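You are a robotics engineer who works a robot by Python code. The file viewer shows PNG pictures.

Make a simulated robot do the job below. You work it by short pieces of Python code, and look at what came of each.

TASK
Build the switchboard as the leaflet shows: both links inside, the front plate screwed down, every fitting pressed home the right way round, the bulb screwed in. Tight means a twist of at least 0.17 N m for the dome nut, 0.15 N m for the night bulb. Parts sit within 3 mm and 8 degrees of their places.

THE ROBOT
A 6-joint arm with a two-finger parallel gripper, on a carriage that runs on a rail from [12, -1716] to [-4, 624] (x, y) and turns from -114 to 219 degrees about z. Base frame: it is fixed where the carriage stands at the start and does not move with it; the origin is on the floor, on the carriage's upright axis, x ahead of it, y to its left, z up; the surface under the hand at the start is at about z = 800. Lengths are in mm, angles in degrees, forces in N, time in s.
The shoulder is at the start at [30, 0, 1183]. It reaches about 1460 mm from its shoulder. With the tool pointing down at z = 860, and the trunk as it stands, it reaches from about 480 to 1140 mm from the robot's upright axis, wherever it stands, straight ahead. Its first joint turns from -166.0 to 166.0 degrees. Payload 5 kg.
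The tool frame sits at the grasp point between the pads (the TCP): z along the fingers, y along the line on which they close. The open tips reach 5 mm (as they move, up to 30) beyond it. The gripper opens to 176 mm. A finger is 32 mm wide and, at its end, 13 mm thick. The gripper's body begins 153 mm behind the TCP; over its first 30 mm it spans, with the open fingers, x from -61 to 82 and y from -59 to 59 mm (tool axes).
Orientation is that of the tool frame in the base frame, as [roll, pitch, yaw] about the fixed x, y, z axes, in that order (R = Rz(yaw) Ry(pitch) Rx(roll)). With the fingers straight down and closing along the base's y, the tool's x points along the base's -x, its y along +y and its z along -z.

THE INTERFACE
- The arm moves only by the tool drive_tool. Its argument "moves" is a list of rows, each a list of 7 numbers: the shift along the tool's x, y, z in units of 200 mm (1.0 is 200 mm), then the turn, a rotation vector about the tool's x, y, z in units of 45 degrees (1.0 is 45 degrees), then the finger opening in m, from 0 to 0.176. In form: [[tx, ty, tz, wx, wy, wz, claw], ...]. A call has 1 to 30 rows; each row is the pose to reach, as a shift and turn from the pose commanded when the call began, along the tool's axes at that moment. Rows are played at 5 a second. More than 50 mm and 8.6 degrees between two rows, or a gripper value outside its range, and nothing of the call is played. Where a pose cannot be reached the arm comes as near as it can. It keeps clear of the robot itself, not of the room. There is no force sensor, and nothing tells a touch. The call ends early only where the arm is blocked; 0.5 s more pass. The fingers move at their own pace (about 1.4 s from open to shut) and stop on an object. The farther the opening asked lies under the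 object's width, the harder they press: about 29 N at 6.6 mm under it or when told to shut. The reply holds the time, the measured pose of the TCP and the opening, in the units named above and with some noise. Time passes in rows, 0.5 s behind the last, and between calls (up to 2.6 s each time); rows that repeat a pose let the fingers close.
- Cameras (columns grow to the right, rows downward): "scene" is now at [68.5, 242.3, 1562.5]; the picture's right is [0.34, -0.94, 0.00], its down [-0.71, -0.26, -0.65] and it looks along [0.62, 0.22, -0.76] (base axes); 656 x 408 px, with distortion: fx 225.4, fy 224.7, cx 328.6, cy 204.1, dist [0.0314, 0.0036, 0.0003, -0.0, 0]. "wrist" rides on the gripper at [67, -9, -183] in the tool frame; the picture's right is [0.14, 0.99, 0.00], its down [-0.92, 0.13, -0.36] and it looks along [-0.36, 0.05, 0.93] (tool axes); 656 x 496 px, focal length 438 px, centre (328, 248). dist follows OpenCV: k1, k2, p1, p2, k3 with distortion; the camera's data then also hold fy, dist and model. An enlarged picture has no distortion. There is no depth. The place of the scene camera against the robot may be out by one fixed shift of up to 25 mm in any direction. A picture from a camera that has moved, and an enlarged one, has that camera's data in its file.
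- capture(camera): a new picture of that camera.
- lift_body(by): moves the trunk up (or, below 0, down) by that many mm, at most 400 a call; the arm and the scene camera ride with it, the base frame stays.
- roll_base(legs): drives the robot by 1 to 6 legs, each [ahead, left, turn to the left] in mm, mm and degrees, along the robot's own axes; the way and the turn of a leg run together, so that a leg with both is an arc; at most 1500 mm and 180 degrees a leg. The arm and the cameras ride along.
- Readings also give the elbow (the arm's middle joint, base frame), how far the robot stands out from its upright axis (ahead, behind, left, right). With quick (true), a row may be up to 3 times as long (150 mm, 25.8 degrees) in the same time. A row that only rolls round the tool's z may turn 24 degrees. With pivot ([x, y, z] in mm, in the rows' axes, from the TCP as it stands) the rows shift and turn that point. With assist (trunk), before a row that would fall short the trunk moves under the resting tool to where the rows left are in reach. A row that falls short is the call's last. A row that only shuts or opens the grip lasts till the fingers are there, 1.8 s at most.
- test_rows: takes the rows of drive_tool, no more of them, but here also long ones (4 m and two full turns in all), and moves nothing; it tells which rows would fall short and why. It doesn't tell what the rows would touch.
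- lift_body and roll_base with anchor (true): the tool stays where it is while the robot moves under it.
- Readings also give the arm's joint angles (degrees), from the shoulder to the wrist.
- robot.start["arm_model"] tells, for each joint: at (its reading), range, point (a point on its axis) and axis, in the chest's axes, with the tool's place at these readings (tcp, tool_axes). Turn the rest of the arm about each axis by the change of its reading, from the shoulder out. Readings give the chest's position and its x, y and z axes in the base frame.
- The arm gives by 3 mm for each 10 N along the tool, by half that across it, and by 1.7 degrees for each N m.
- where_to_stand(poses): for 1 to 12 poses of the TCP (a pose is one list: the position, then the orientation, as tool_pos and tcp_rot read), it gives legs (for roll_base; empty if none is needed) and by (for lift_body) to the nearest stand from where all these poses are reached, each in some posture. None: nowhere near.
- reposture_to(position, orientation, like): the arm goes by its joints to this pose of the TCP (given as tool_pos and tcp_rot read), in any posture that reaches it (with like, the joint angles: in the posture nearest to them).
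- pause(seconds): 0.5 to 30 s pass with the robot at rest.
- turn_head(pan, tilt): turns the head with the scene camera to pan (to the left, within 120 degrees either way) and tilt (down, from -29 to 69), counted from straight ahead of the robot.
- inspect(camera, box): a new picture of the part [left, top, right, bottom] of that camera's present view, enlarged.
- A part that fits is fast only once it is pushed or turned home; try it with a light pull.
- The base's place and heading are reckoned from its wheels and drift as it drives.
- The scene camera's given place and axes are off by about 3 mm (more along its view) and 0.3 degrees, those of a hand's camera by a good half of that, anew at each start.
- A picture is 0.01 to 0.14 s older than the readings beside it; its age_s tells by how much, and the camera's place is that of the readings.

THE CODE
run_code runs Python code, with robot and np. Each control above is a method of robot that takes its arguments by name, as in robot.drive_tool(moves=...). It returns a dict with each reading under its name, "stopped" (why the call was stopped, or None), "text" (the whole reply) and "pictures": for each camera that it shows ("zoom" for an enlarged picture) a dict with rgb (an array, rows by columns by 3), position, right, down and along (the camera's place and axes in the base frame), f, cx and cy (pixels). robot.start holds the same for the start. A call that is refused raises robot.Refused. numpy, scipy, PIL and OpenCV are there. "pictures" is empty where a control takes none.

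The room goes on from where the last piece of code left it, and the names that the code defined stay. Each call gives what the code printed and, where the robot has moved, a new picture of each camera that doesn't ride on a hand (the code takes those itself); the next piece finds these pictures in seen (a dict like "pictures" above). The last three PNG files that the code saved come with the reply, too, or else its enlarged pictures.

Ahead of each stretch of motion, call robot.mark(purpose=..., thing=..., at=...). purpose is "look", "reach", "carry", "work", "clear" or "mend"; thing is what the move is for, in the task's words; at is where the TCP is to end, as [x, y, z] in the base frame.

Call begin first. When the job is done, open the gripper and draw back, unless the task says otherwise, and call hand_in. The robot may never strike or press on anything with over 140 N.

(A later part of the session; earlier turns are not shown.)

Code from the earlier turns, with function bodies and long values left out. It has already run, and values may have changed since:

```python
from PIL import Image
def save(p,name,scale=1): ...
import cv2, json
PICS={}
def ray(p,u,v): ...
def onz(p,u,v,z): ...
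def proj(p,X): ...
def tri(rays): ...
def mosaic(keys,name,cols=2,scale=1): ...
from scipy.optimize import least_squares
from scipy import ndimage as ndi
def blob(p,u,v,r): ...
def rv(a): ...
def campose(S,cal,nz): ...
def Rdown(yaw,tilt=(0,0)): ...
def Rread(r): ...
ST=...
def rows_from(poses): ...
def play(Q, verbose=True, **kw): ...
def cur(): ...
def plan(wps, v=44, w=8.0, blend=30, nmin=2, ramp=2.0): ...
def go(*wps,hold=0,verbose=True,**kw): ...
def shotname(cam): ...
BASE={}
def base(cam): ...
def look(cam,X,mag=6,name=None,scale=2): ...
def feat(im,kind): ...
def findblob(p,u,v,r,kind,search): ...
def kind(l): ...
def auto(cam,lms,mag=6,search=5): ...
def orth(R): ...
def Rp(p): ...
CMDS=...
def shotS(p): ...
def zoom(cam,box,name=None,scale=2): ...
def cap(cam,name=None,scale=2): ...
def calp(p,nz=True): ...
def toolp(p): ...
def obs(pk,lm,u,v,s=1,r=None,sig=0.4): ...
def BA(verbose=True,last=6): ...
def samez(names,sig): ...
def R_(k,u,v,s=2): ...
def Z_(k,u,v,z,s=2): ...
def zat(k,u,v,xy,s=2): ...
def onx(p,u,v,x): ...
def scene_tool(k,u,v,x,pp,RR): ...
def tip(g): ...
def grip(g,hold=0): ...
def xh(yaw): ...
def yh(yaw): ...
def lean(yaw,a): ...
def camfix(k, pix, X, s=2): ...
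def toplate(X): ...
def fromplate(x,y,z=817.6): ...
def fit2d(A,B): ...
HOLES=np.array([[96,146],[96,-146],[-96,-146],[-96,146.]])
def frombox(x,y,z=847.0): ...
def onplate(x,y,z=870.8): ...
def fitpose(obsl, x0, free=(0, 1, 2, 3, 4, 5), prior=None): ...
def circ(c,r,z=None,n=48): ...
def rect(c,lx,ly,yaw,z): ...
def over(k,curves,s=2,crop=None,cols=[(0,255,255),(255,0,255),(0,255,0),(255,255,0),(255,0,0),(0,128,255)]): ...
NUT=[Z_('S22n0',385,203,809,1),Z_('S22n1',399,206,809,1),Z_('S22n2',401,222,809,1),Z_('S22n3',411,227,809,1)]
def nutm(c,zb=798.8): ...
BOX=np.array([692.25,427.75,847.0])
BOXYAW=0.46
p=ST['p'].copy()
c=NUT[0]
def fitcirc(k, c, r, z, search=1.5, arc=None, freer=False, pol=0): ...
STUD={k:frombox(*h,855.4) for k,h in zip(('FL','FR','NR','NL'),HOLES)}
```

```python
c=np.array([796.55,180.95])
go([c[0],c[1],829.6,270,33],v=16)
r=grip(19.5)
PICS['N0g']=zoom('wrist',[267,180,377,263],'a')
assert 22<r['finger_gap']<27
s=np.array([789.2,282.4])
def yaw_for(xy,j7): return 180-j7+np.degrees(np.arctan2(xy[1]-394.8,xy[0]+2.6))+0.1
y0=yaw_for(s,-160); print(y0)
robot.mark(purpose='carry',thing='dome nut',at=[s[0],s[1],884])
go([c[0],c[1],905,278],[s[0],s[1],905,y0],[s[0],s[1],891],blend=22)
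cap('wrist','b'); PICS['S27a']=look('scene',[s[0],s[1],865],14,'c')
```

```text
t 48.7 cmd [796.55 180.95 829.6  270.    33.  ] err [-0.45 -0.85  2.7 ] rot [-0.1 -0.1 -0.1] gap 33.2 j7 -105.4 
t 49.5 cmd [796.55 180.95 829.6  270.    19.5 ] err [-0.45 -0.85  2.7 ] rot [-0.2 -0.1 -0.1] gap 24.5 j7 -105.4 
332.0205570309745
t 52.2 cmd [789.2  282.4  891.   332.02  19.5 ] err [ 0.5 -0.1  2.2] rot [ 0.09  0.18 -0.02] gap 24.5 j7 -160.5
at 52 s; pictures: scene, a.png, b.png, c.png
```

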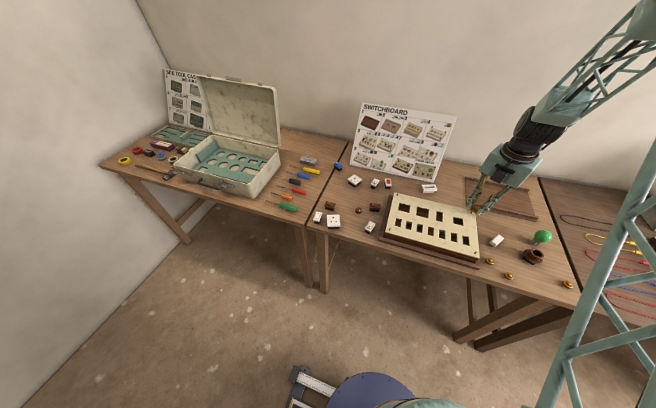

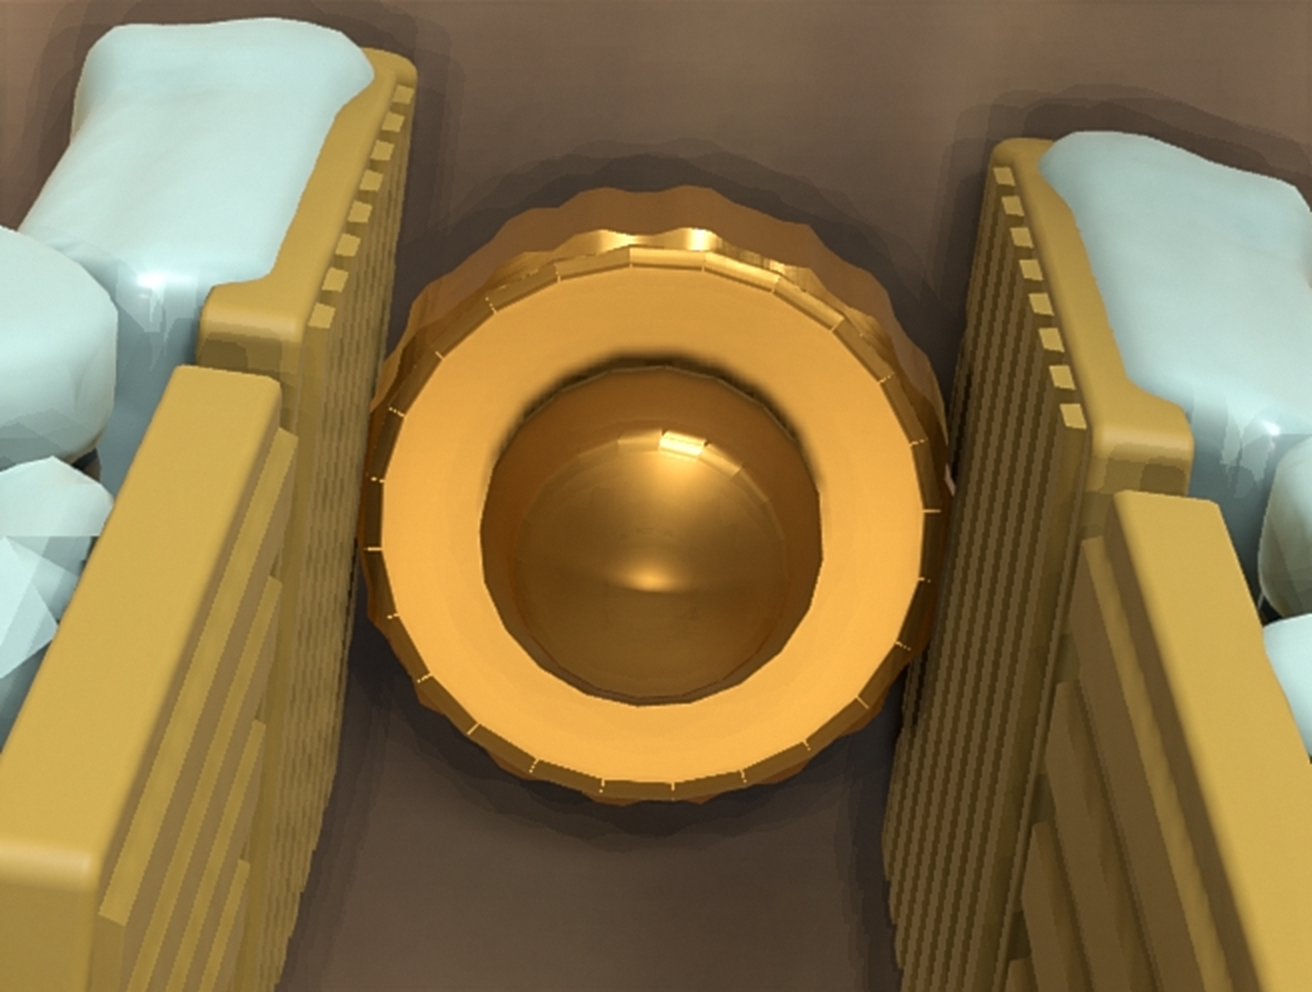

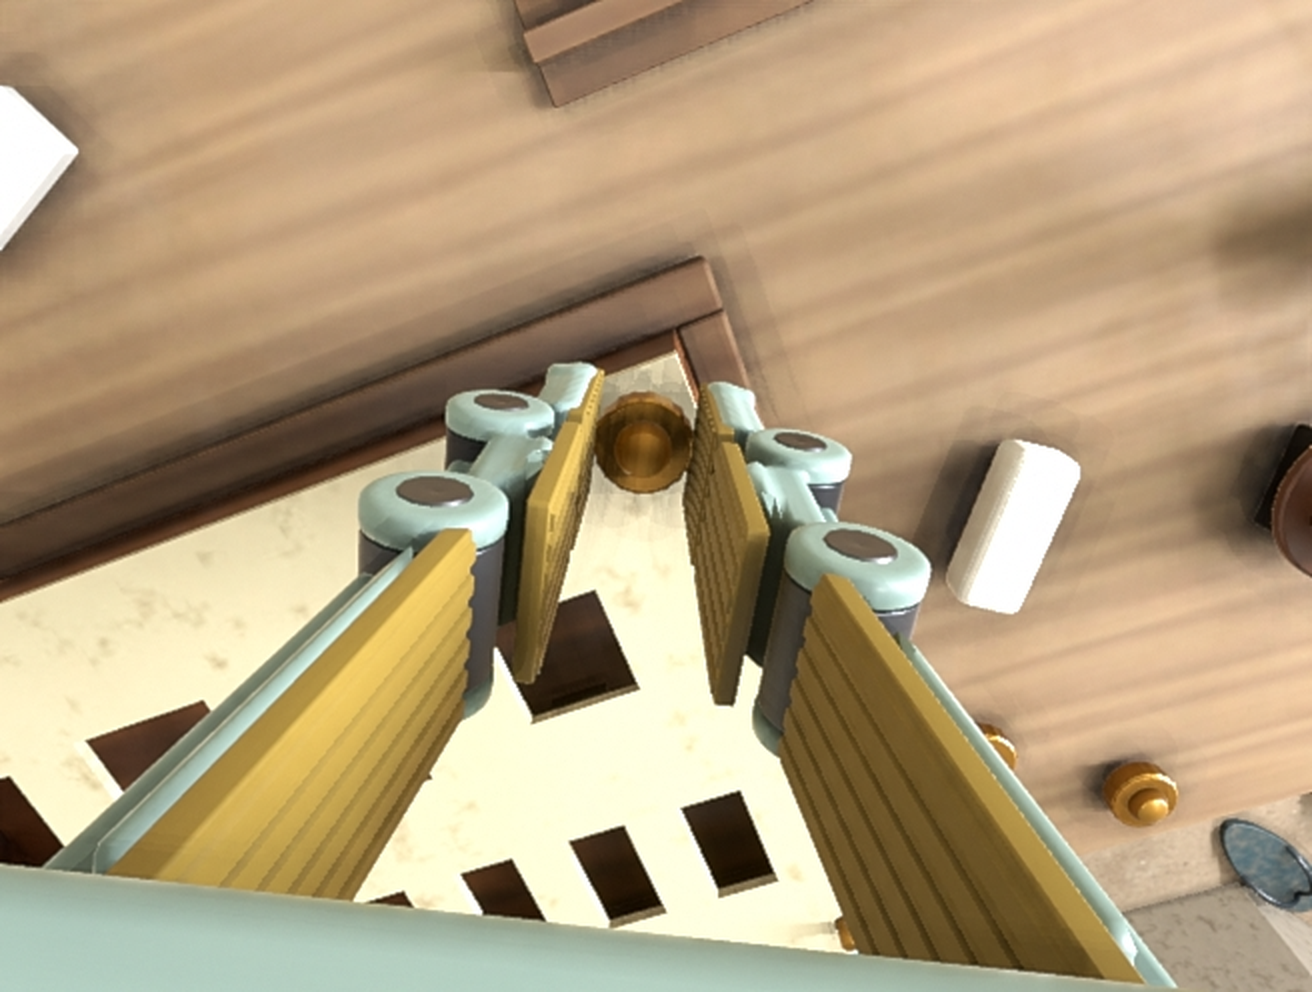

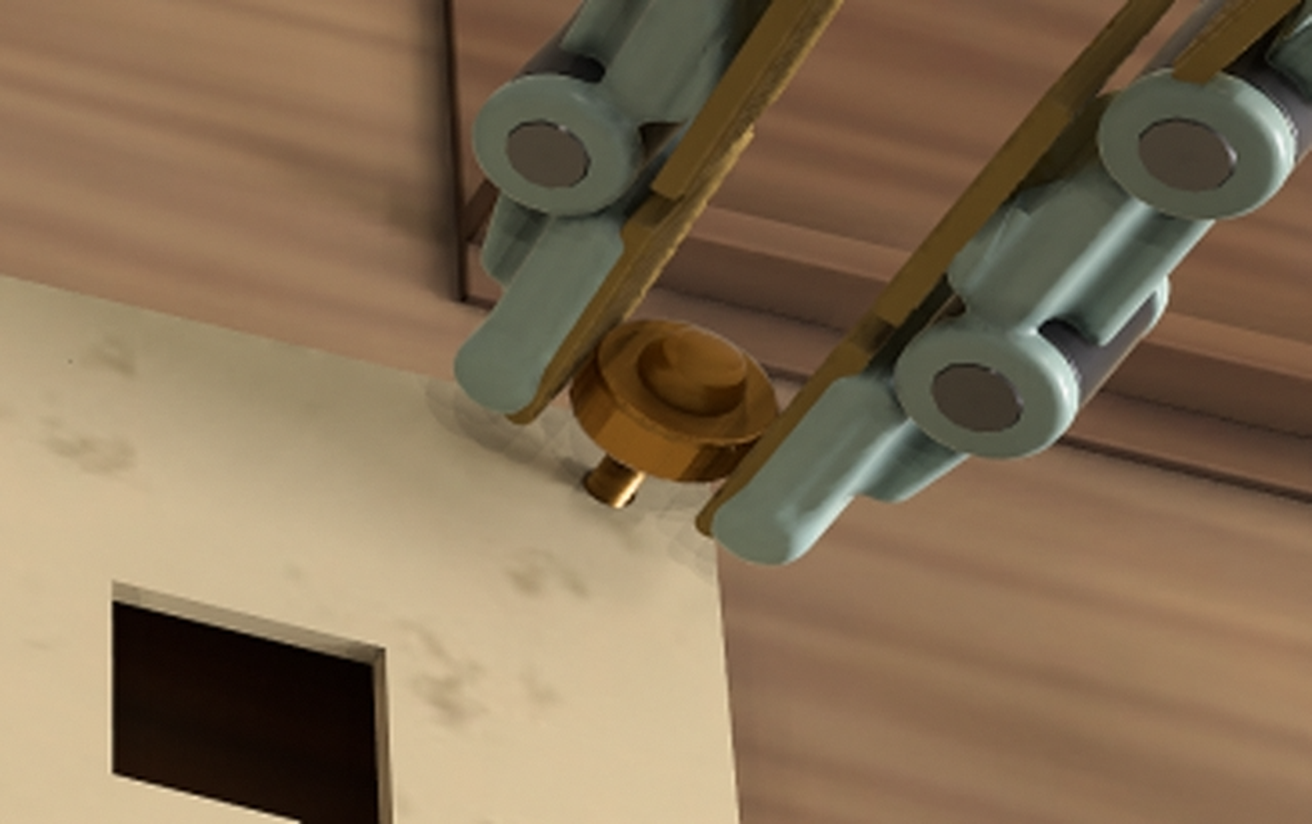

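```python
WIN={'w1':(35,108,44.7,44.7),'w2':(35,36,50.7,46.7),'w3':(35,-28,52.7,24.7),'w4':(35,-96,36.7,36.7)}
for i in range(7): WIN['s%d'%(i+1)]=(-50,120-40*i,40.6,21.7)
FILLED=set()
def plate_samples(step=2.0):
    S=[]
    for k,(x,y,lx,ly) in list(WIN.items())+[('out',(0,0,220,320))]:
        if k in FILLED: continue
        sg=1 if k=='out' else -1
        for n,l,m in (((1,0),lx,ly),((-1,0),lx,ly),((0,1),ly,lx),((0,-1),ly,lx)):
            n=np.array(n,float);t=np.array([-n[1],n[0]])
            for a in np.arange(-m/2+3,m/2-2.9,step*(2 if k=='out' else 1)):
                P=np.array([x,y])+n*l/2+t*a; S.append([*P,*(sg*n),k=='out'])
    return np.array(S)   # point, normal pointing from the plate into the void
def samp(im,uv): return cv2.remap(im,(uv[...,0]-0.5).astype(np.float32),(uv[...,1]-0.5).astype(np.float32),cv2.INTER_LINEAR,borderValue=0)
def fitplate(pics,x0=None,free=(0,1,2,3,4,5),search=(4,1.5,0.8),dbg=None):
    x=np.array([*BOX,0,0,BOXYAW] if x0 is None else x0,float); S=plate_samples(); free=list(free)
    pics=[PICS[k] if isinstance(k,str) else k for k in pics]; qs=[calp(p,False) for p in pics]
    def world(x,L): return x[:3]+L@(rv([x[3],x[4],0])@rv([0,0,x[5]])).T
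    for sr in search:
        M=[]
        for p,q in zip(pics,qs):
            im=np.asarray(p['rgb']).astype(np.float32); H,Wd=im.shape[:2]
            L=np.c_[S[:,:2],np.zeros(len(S))]; N=np.c_[S[:,2:4],np.zeros(len(S))]
            vis=((q['position']-world(x,L))*(N@rv([0,0,x[5]]).T)).sum(1)>0; L[vis,2]=-4
            T=np.c_[-N[:,1],N[:,0],N[:,2]]; W=world(x,L); dep=(W-q['position'])@q['along']
            uv=proj(q,W); tt=proj(q,world(x,L+T))-uv; nn=np.c_[-tt[:,1],tt[:,0]]; nn/=np.linalg.norm(nn,axis=1)[:,None]
            nn*=np.sign(((proj(q,world(x,L+N))-uv)*nn).sum(1))[:,None]
            ok=(dep>50)&(uv[:,0]>4)&(uv[:,0]<Wd-4)&(uv[:,1]>4)&(uv[:,1]<H-4)
            if ok.sum()<5: continue
            L,uv,nn,dep=L[ok],uv[ok],nn[ok],dep[ok]; k=q['f']/np.median(dep); ns=int(sr*k*2)+8; o=np.arange(-ns,ns+1)*0.5
            pr=samp(im,uv[:,None]+o[None,:,None]*nn[:,None]); I=pr[...,1]; g=ndi.gaussian_filter1d(I,1.2,axis=1,order=1)
            j=np.argmin(g[:,6:-6],1)+6; r=np.arange(len(j)); a,b,c=g[r,j-1],g[r,j],g[r,j+1]; d=o[j]+0.25*np.clip((a-c)/(a-2*b+c+1e-9),-1,1)
            br=pr[r,j-5];dk=pr[r,j+5]
            good=(br[:,1]>dk[:,1]*1.35+10)&(br[:,2]>0.52*br[:,0])&(br[:,0]>0.95*br[:,1])&(dk[:,0]>=dk[:,1]*1.12)&((dk[:,2]>0.42*dk[:,0])|(dk[:,1]<0.6*dk[:,0])|(dk[:,0]<45))&(j>6)&(j<2*ns-6)
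            M.append((q,L[good],(uv+d[:,None]*nn)[good],nn[good],dep[good]))
        def f(a):
            y=x.copy();y[free]=a
            return np.concatenate([((proj(q,world(y,L))-uv)*nn).sum(1)*dep/q['f'] for q,L,uv,nn,dep in M if len(L)])
        r=least_squares(f,x[free],loss='cauchy',f_scale=max(0.1,sr/8)); x[free]=r.x
    if dbg:
        im=cv2.resize(np.asarray(pics[0]['rgb']).astype(np.uint8),None,fx=2,fy=2,interpolation=cv2.INTER_CUBIC)
        for uv,e in zip(M[0][2],r.fun): cv2.circle(im,(int(uv[0]*2),int(uv[1]*2)),2,(0,255,0) if abs(e)<0.25 else (255,0,0),-1)
        Image.fromarray(im).save(dbg+'.png')
    return x,len(r.fun),float(np.median(np.abs(r.fun)))
for sh in sorted(BASE,key=lambda s:int(s[1:])):
    if sh[0]=='W' and int(sh[1:])>=23: print(sh,fitplate([BASE[sh]],dbg='a'),fitplate([BASE[sh]],free=(0,1,2,5)))
print('scene',fitplate([look('scene',BOX,5.5)],dbg='b'))
PICS['N0c']=zoom('wrist',[267,180,377,263],'c')
print(fitcirc('N0g',[796.55,180.95],11.05,808.8,freer=True),fitcirc('N0c',ST['p'],11.05,808.8+61.4,freer=True))
```

```text
W24 (array([692.48, 423.62, 847.62,  -1.08,  -0.29,   0.4 ]), 57, 0.053454563837328974) (array([692.47, 424.05, 849.56,   0.  ,   0.  ,   0.41]), 61, 0.060758048727155047)
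W27 (array([692.36, 426.35, 848.63,  -1.17,  -0.12,   0.72]), 157, 0.1996309253033817) (array([691.97, 428.03, 845.41,   0.  ,   0.  ,   0.4 ]), 159, 0.12554904785146775)
scene (array([692.66, 427.78, 846.75,   0.02,  -0.  ,   0.41]), 735, 0.058815802125186875)
(array([796.55, 181.2 , 808.8 ]), np.float64(11.050000000000008), 14.596453719756308) (array([788.6 , 282.65, 870.2 ]), np.float64(11.550000000000015), 5.757993914637514)
at 52 s; pictures: a.png, b.png, c.png
```

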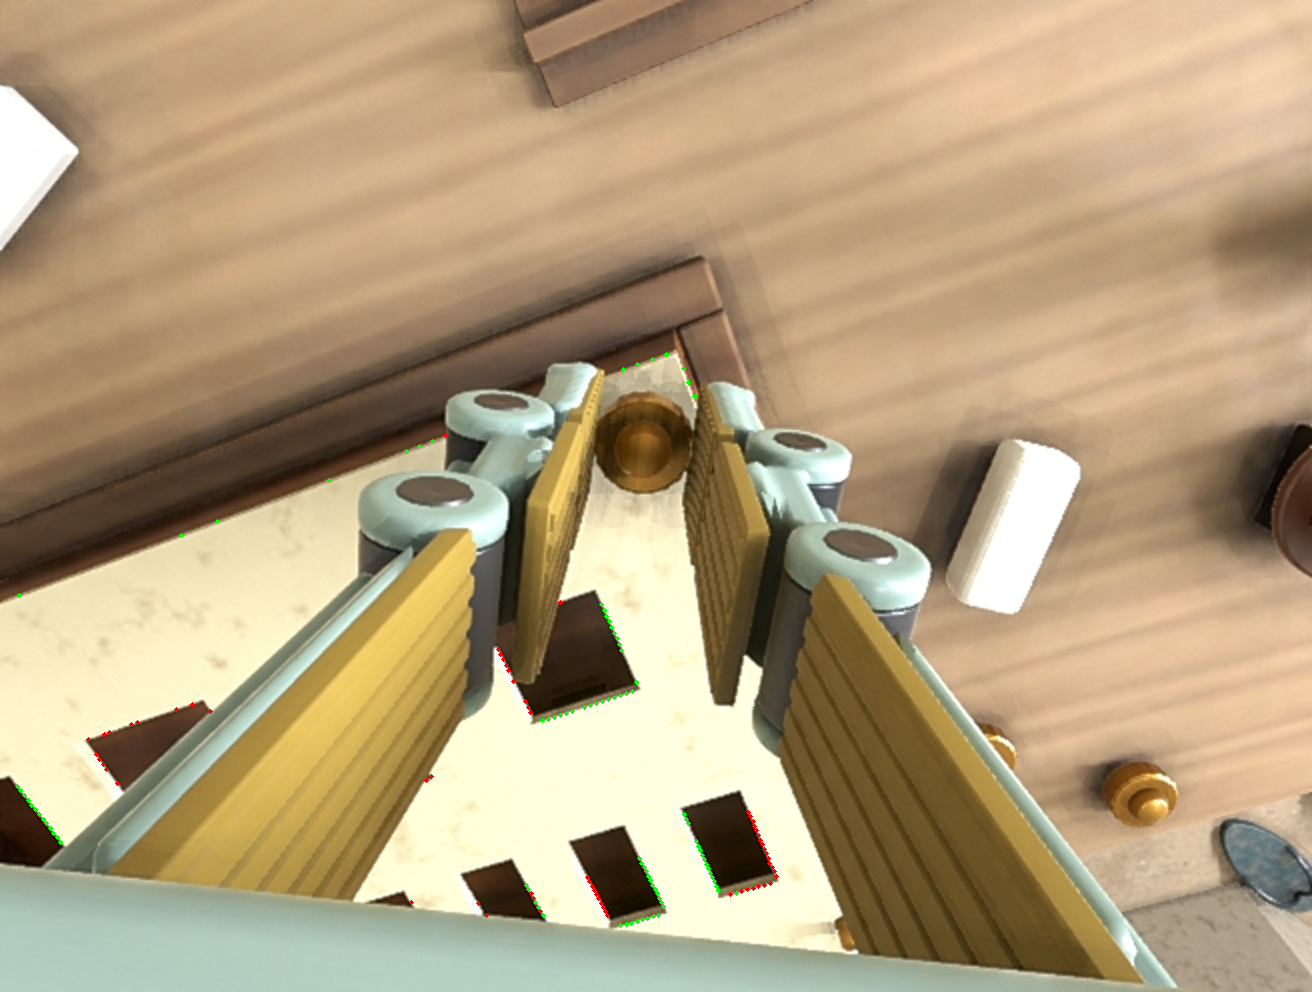

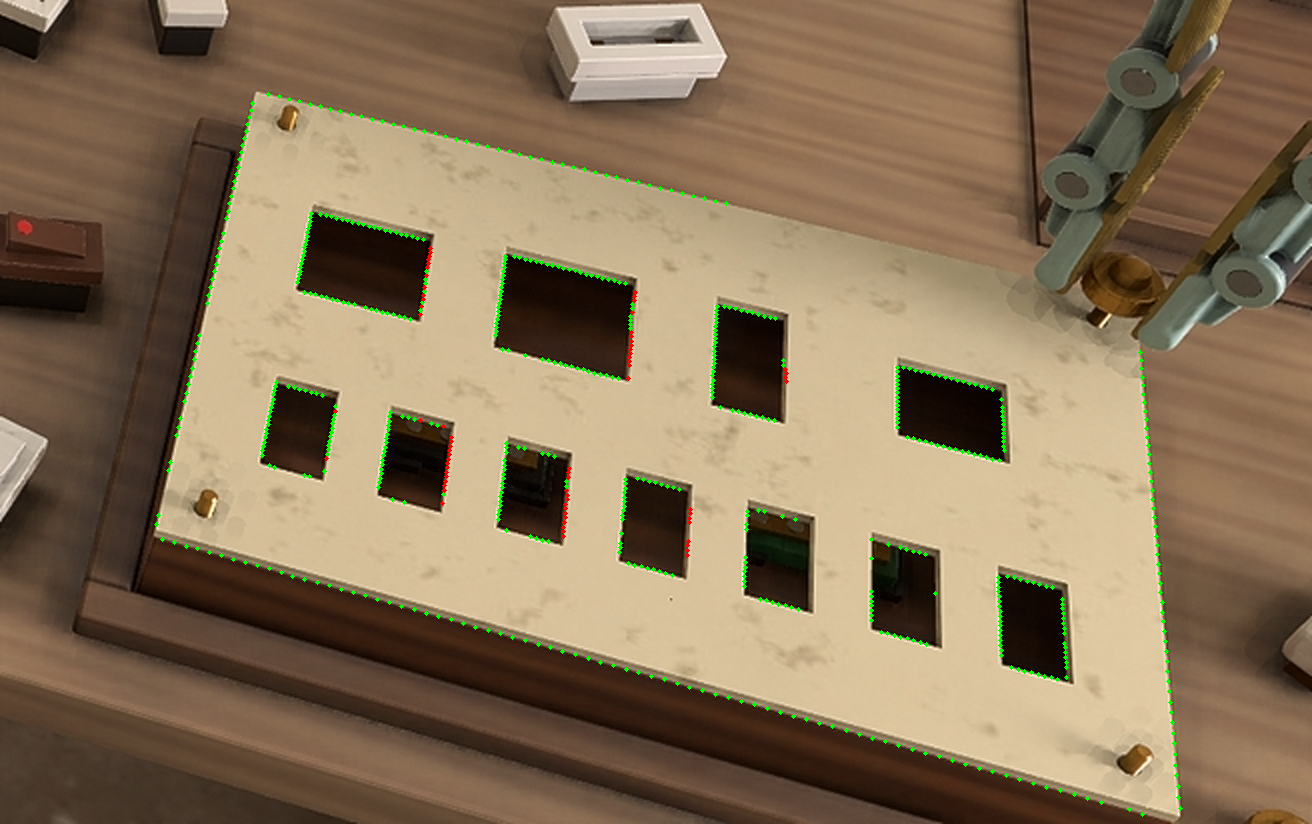

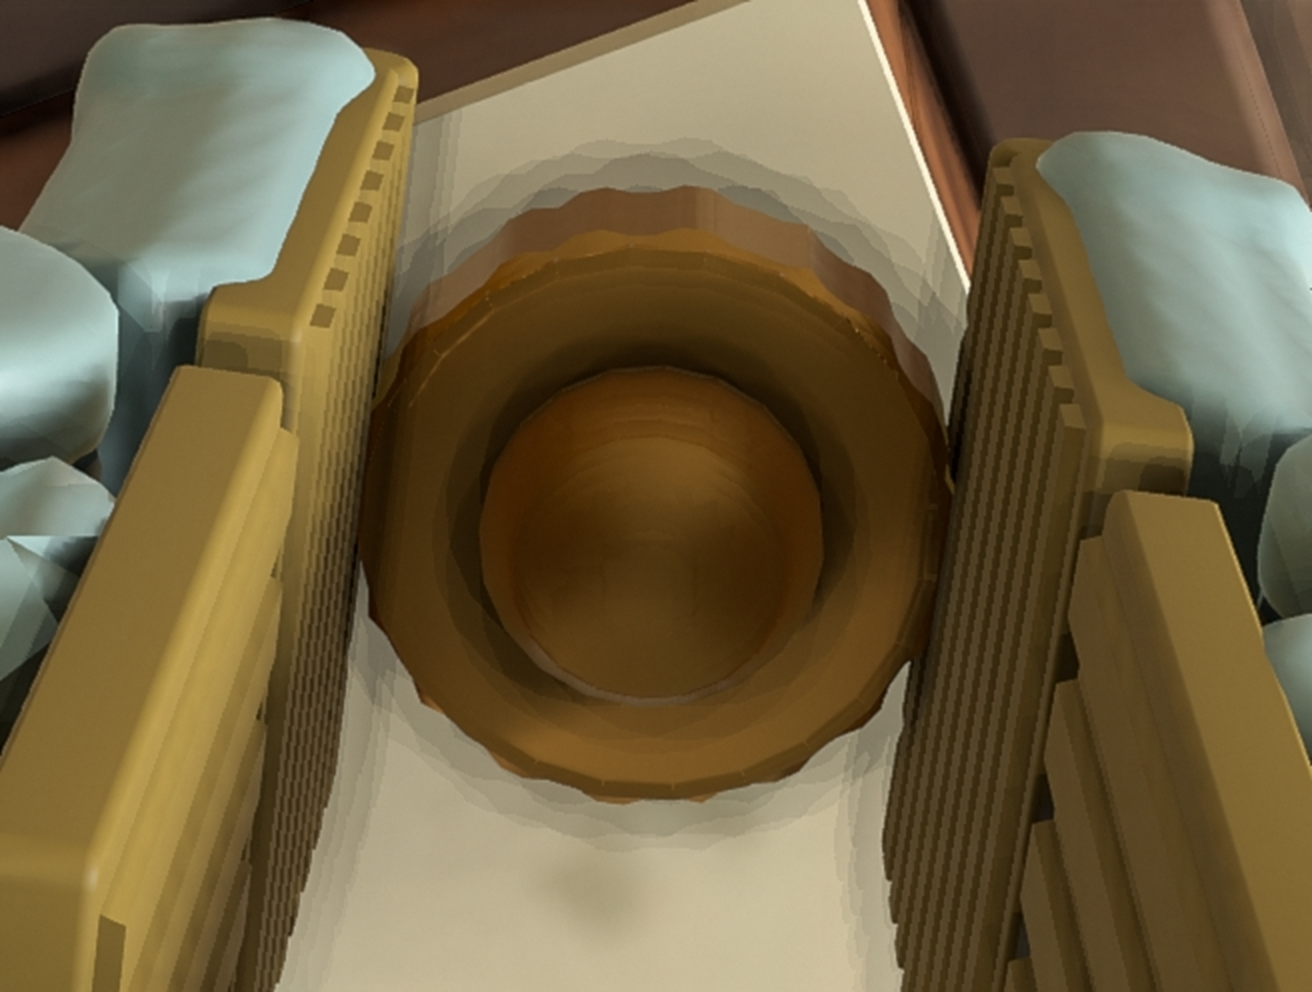

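```python
def tiles(boxes=None):
    boxes=boxes or [[x,y,x+230,y+174] for y in (0,140,290) for x in (0,213,426)]
    b=calp(base('wrist'),False); S=plate_samples(); W=np.array([frombox(s[0],s[1]) for s in S]); uv=proj(b,W); out=[]
    for B in boxes:
        if ((uv[:,0]>B[0])&(uv[:,0]<B[2])&(uv[:,1]>B[1])&(uv[:,1]<min(B[3],440))).sum()>12: out.append(zoom('wrist',B))
    return out
def fitplate(pics,x0=None,free=(0,1,2,3,4,5),search=(3,1.2,0.7),dbg=None,tiltsig=None):
    x=np.array([*BOX,0,0,BOXYAW] if x0 is None else x0,float); S=plate_samples(); free=list(free)
    pics=[PICS[k] if isinstance(k,str) else k for k in pics]; qs=[calp(p,False) for p in pics]
    def world(x,L): return x[:3]+L@(rv([x[3],x[4],0])@rv([0,0,x[5]])).T
    for sr in search:
        M=[]
        for p,q in zip(pics,qs):
            im=np.asarray(p['rgb']).astype(np.float32); H,Wd=im.shape[:2]
            L=np.c_[S[:,:2],np.zeros(len(S))]; N=np.c_[S[:,2:4],np.zeros(len(S))]
            D=q['position']-world(x,L); side=(D*(N@rv([0,0,x[5]]).T)).sum(1)/D[:,2]*4; L[side>0,2]=-4
            T=np.c_[-N[:,1],N[:,0],N[:,2]]; W=world(x,L); dep=(W-q['position'])@q['along']
            uv=proj(q,W); tt=proj(q,world(x,L+T))-uv; nn=np.c_[-tt[:,1],tt[:,0]]; nn/=np.linalg.norm(nn,axis=1)[:,None]
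            nn*=np.sign(((proj(q,world(x,L+N))-uv)*nn).sum(1))[:,None]
            ok=(dep>50)&(uv[:,0]>8)&(uv[:,0]<Wd-8)&(uv[:,1]>8)&(uv[:,1]<H-8)&~((side>0)&(side*q['f']/np.maximum(dep,1)<3.5))
            if ok.sum()<5: continue
            L,uv,nn,dep=L[ok],uv[ok],nn[ok],dep[ok]; k=q['f']/np.median(dep); ns=int(sr*k*2)+8; o=np.arange(-ns,ns+1)*0.5
            tv=np.c_[-nn[:,1],nn[:,0]]
            pr=np.mean([samp(im,uv[:,None]+o[None,:,None]*nn[:,None]+a*tv[:,None]) for a in(-2,-1,0,1,2)],0); I=pr[...,1]
            gl=ndi.gaussian_filter1d(np.log(I+8),1.5,axis=1,order=1); j=np.argmin(gl[:,7:-7],1)+7; r=np.arange(len(j))
            g=ndi.gaussian_filter1d(I,1.0,axis=1,order=1); j=j-2+np.argmin(np.stack([g[r,j-2+a] for a in range(4)],1),1)
            a,b,c=g[r,j-1],g[r,j],g[r,j+1]; d=o[j]+0.25*np.clip((a-c)/(a-2*b+c+1e-9),-1,1)
            br=pr[r,j-4];dk=pr[r,j+5]
            good=(br[:,1]>dk[:,1]*1.35+10)&(br[:,2]>0.5*br[:,0])&(br[:,0]>0.95*br[:,1])&(dk[:,0]>=dk[:,1]*1.1)&((dk[:,2]>0.45*dk[:,0])|(dk[:,1]<0.66*dk[:,0])|(dk[:,0]<45))&(j>6)&(j<2*ns-6)
            M.append((q,L[good],(uv+d[:,None]*nn)[good],nn[good],dep[good]))
        def f(a):
            y=x.copy();y[free]=a
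            return np.concatenate([((proj(q,world(y,L))-uv)*nn).sum(1)*dep/q['f'] for q,L,uv,nn,dep in M if len(L)])
        r=least_squares(f,x[free],loss='cauchy',f_scale=max(0.08,sr/8)); x[free]=r.x
    if dbg:
        b=BASE[pics[0]['shot']];qb=calp(b,False);im=cv2.resize(np.asarray(b['rgb']).astype(np.uint8),None,fx=2,fy=2,interpolation=cv2.INTER_CUBIC)
        UV=proj(qb,world(x,np.concatenate([m[1] for m in M])))
        for uv,e in zip(UV,r.fun): cv2.circle(im,(int(uv[0]*2),int(uv[1]*2)),2,(0,200,0) if abs(e)<0.15 else (255,0,0),-1)
        Image.fromarray(im).save(dbg+'.png')
    return x,len(r.fun),round(float(np.median(np.abs(r.fun))),3)
def atplate(x,lx,ly): return x[:3]+rv([x[3],x[4],0])@rv([0,0,x[5]])@[lx,ly,0]
T27=tiles(); print(len(T27))
for fr in [(0,1,2,3,4,5),(0,1,2,5),(0,1,5)]:
    f=fitplate(T27,free=fr,dbg='a'); print(f,atplate(f[0],96,-146))
```

```text
4
(array([692.1 , 427.72, 845.72,  -0.  ,  -0.08,   0.41]), 272, 0.018) [789.14 282.41 845.86]
(array([692.06, 427.73, 845.69,   0.  ,   0.  ,   0.43]), 272, 0.026) [789.15 282.46 845.69]
(array([692.67, 427.33, 847.  ,   0.  ,   0.  ,   0.52]), 263, 0.211) [789.98 282.2  847.  ]
at 52 s; pictures: a.png
```

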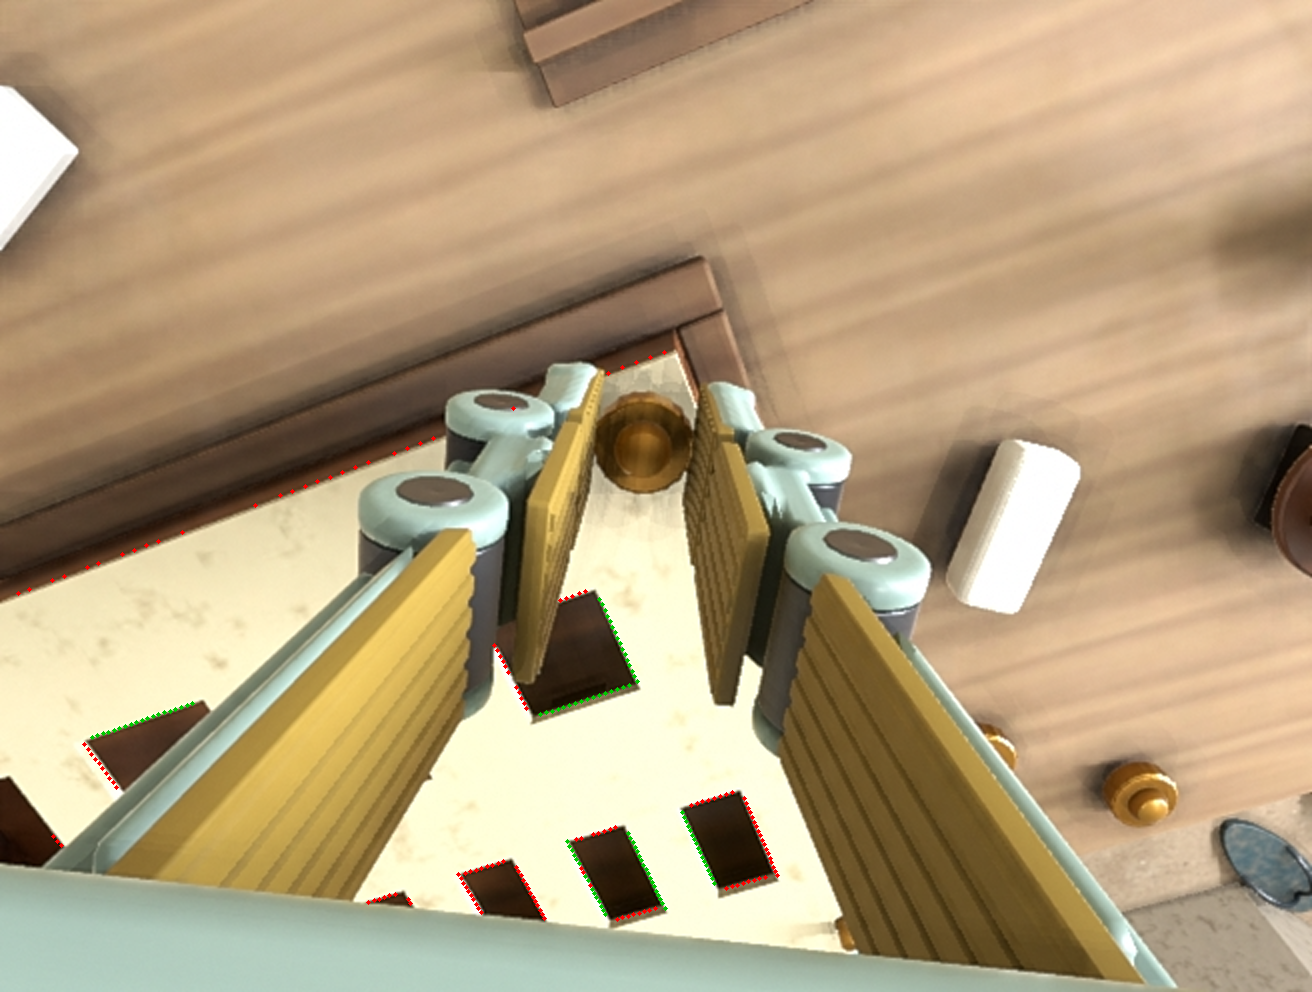

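```python
PL=np.array([692.1,427.72,845.75,0,0,0.42]); BOX=PL[:3].copy(); BOXYAW=0.42
def frombox(x,y,z=None): return np.array([BOX[0],BOX[1],0])+rv([0,0,BOXYAW])@[x,y,BOX[2] if z is None else z]
def handpose(free=(0,1,2,5),x0=None,dbg=None,T=None):
    # true TCP in plate coordinates and its yaw against the plate
    T=T or tiles(); x0=np.array([*BOX,0,0,BOXYAW]) if x0 is None else x0
    x,n,e=fitplate(T,x0=x0,free=free,search=(5,2.5,1.2,0.7),dbg=dbg); pp,RR=CMDS[T[0]['shot']]
    R=rv([x[3],x[4],0])@rv([0,0,x[5]]); loc=R.T@(pp-x[:3])
    print('plate as seen',x,n,e,'| TCP on plate',loc)
    ST['fit']=x
    return x,loc
robot.mark(purpose='work',thing='dome nut',at=[789.25,282.37,877])
go([789.25,282.37,882],v=4)
handpose(); PICS['S28a']=look('scene',[789,282,860],14,'c'); zoom('wrist',[267,180,377,263],'b');
```

```text
t 53.5 cmd [789.25 282.37 882.   332.02  19.5 ] err [1.85 1.53 1.7 ] rot [ 0.09  0.18 -0.12] gap 24.5 j7 -160.3 
plate as seen [691.83 427.53 845.58   0.     0.     0.61] 236 0.027 | TCP on plate [  95.87 -146.19   36.42]
at 54 s; pictures: scene, c.png, b.png
```

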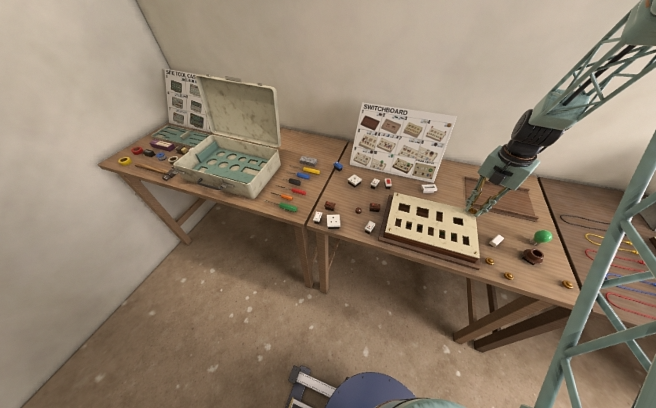

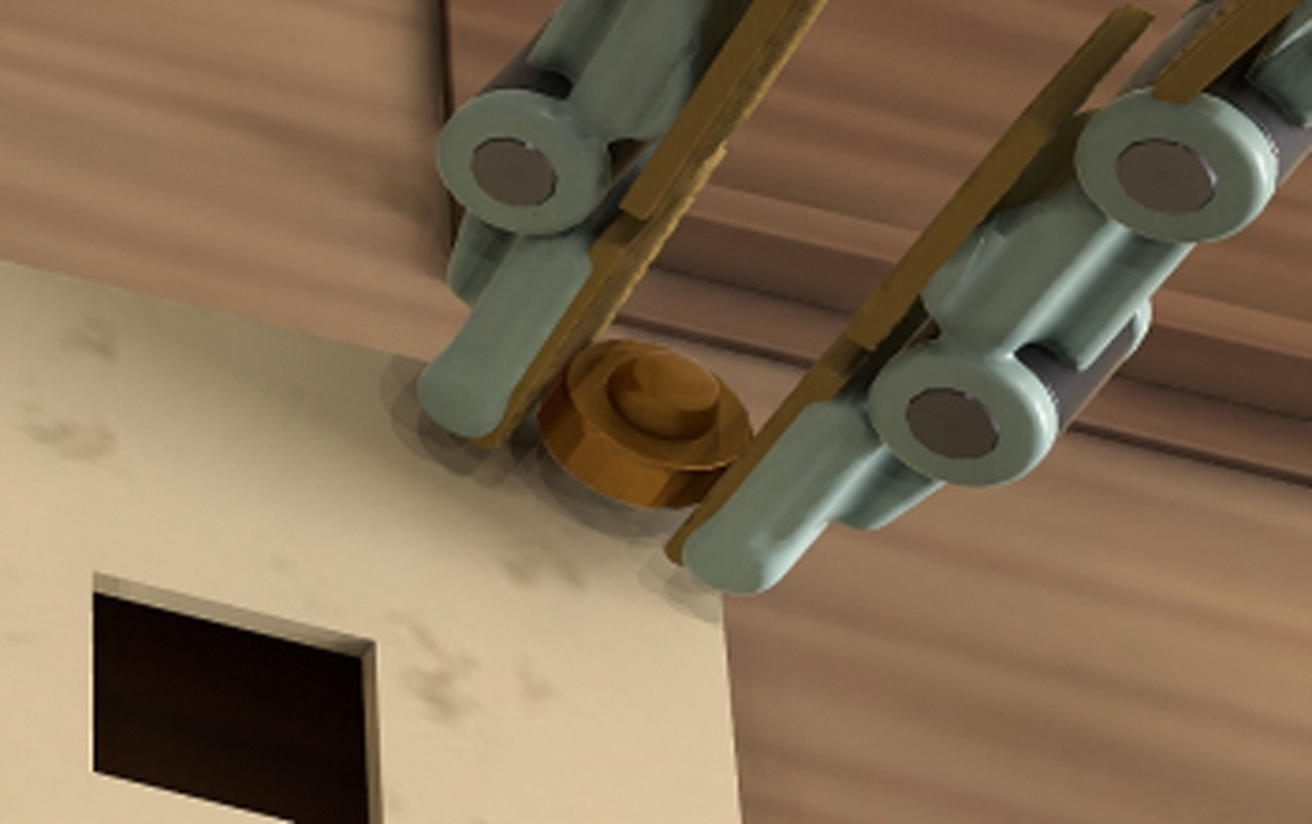

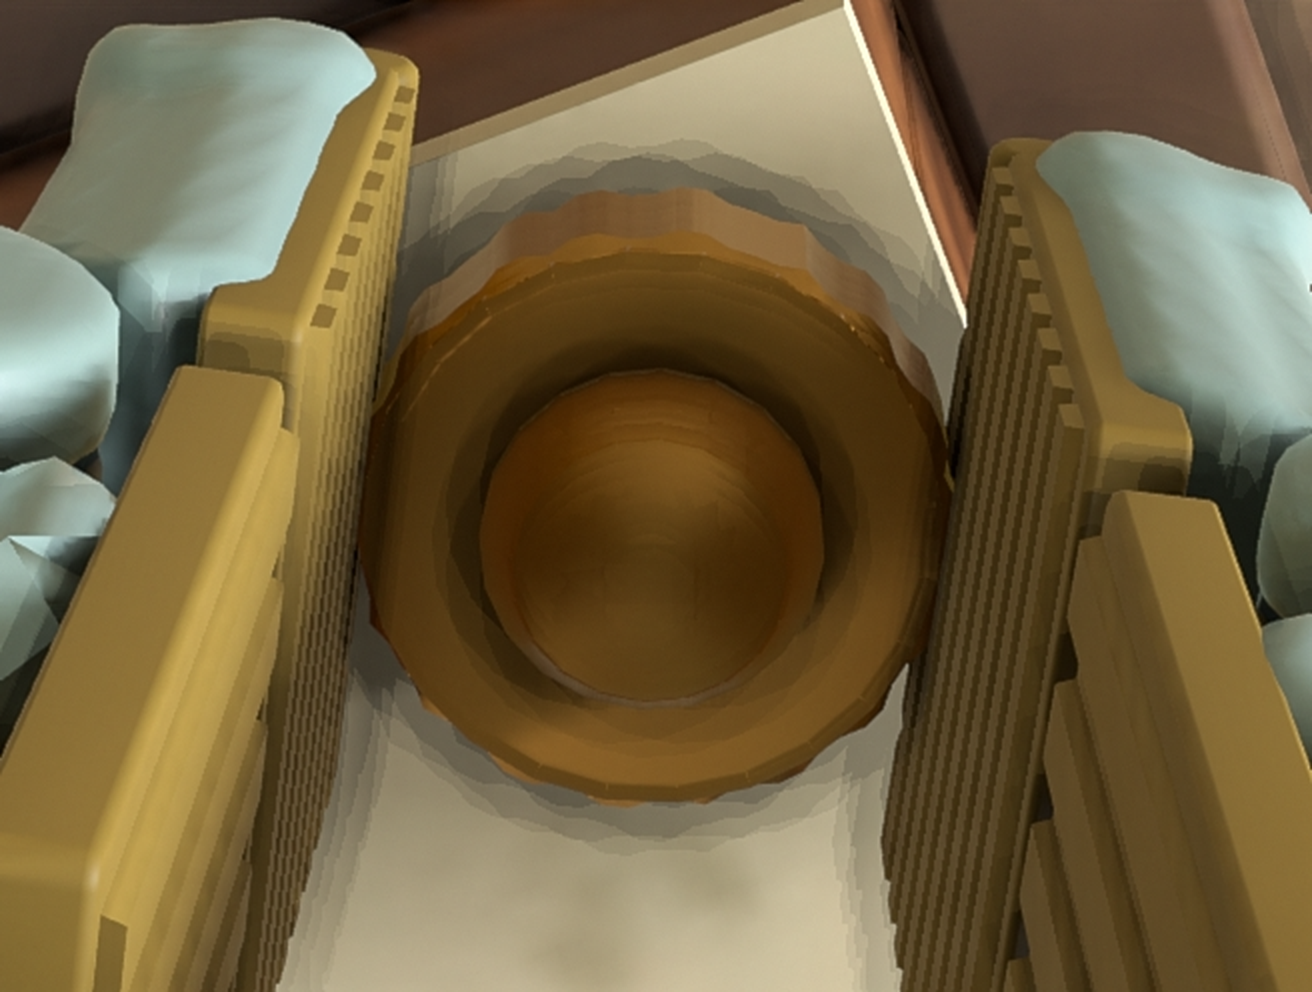

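```python
go([789.25,282.37,878],v=3)
handpose(); zoom('wrist',[267,180,377,263],'b');
```

```text
t 54.5 cmd [789.25 282.37 878.   332.02  19.5 ] err [ 1.45 -0.07  5.4 ] rot [-0.04  0.14 -0.32] gap 23.9 j7 -160.2 
plate as seen [691.45 427.35 842.68   0.     0.     0.72] 237 0.019 | TCP on plate [  95.97 -146.2    35.32]
at 55 s; pictures: scene, b.png
```

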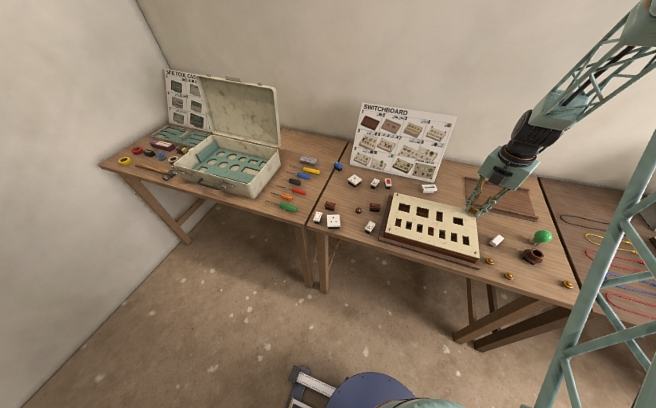

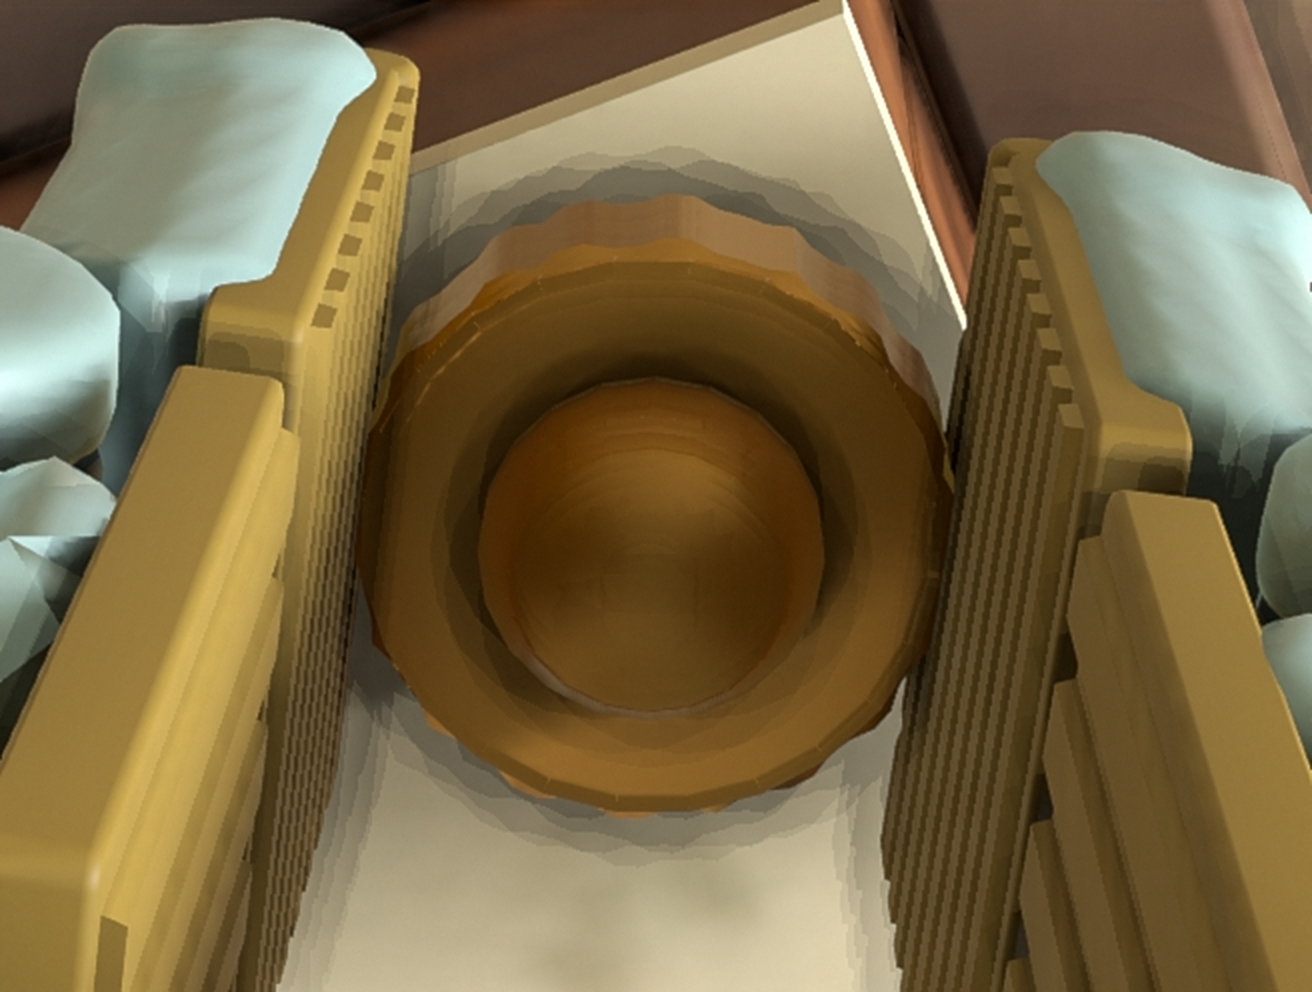

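```python
def spin_rows(dyaw,gap=None,z=None,w=23.5,q0=None):
    q=cur() if q0 is None else np.array(q0,float); L=abs(dyaw); n=max(1,int(np.ceil(L/w)))
    while True:
        k=np.arange(n)+0.5; sp=np.minimum(1,np.minimum(k,n-k)/1.2)
        if sp.sum()*w>=L: break
        n+=1
    s=np.cumsum(sp)/sp.sum(); Q=np.tile(q,(n,1)); Q[:,3]=q[3]+dyaw*s
    if gap is not None: Q[:,4]=gap
    if z is not None: Q[:,2]=q[2]+(z-q[2])*s
    return Q
q=cur(); q[2]=879.3; q[3]-=6
Q=np.vstack([q,spin_rows(-314,q0=q)])
r=play(Q)
handpose(dbg='a'); zoom('wrist',[267,180,377,263],'b'); look('scene',[789,282,860],14,'c');
```

```text
t 58.9 cmd [789.25 282.37 879.3   12.02  19.5 ] err [1.15 0.93 2.4 ] rot [-0.02  0.1   0.18] gap 23.1 j7 159.4 
plate as seen [693.29 428.02 846.28   0.     0.     0.16] 236 0.037 | TCP on plate [  95.57 -145.91   33.02]
at 59 s; pictures: scene, a.png, b.png, c.png
```

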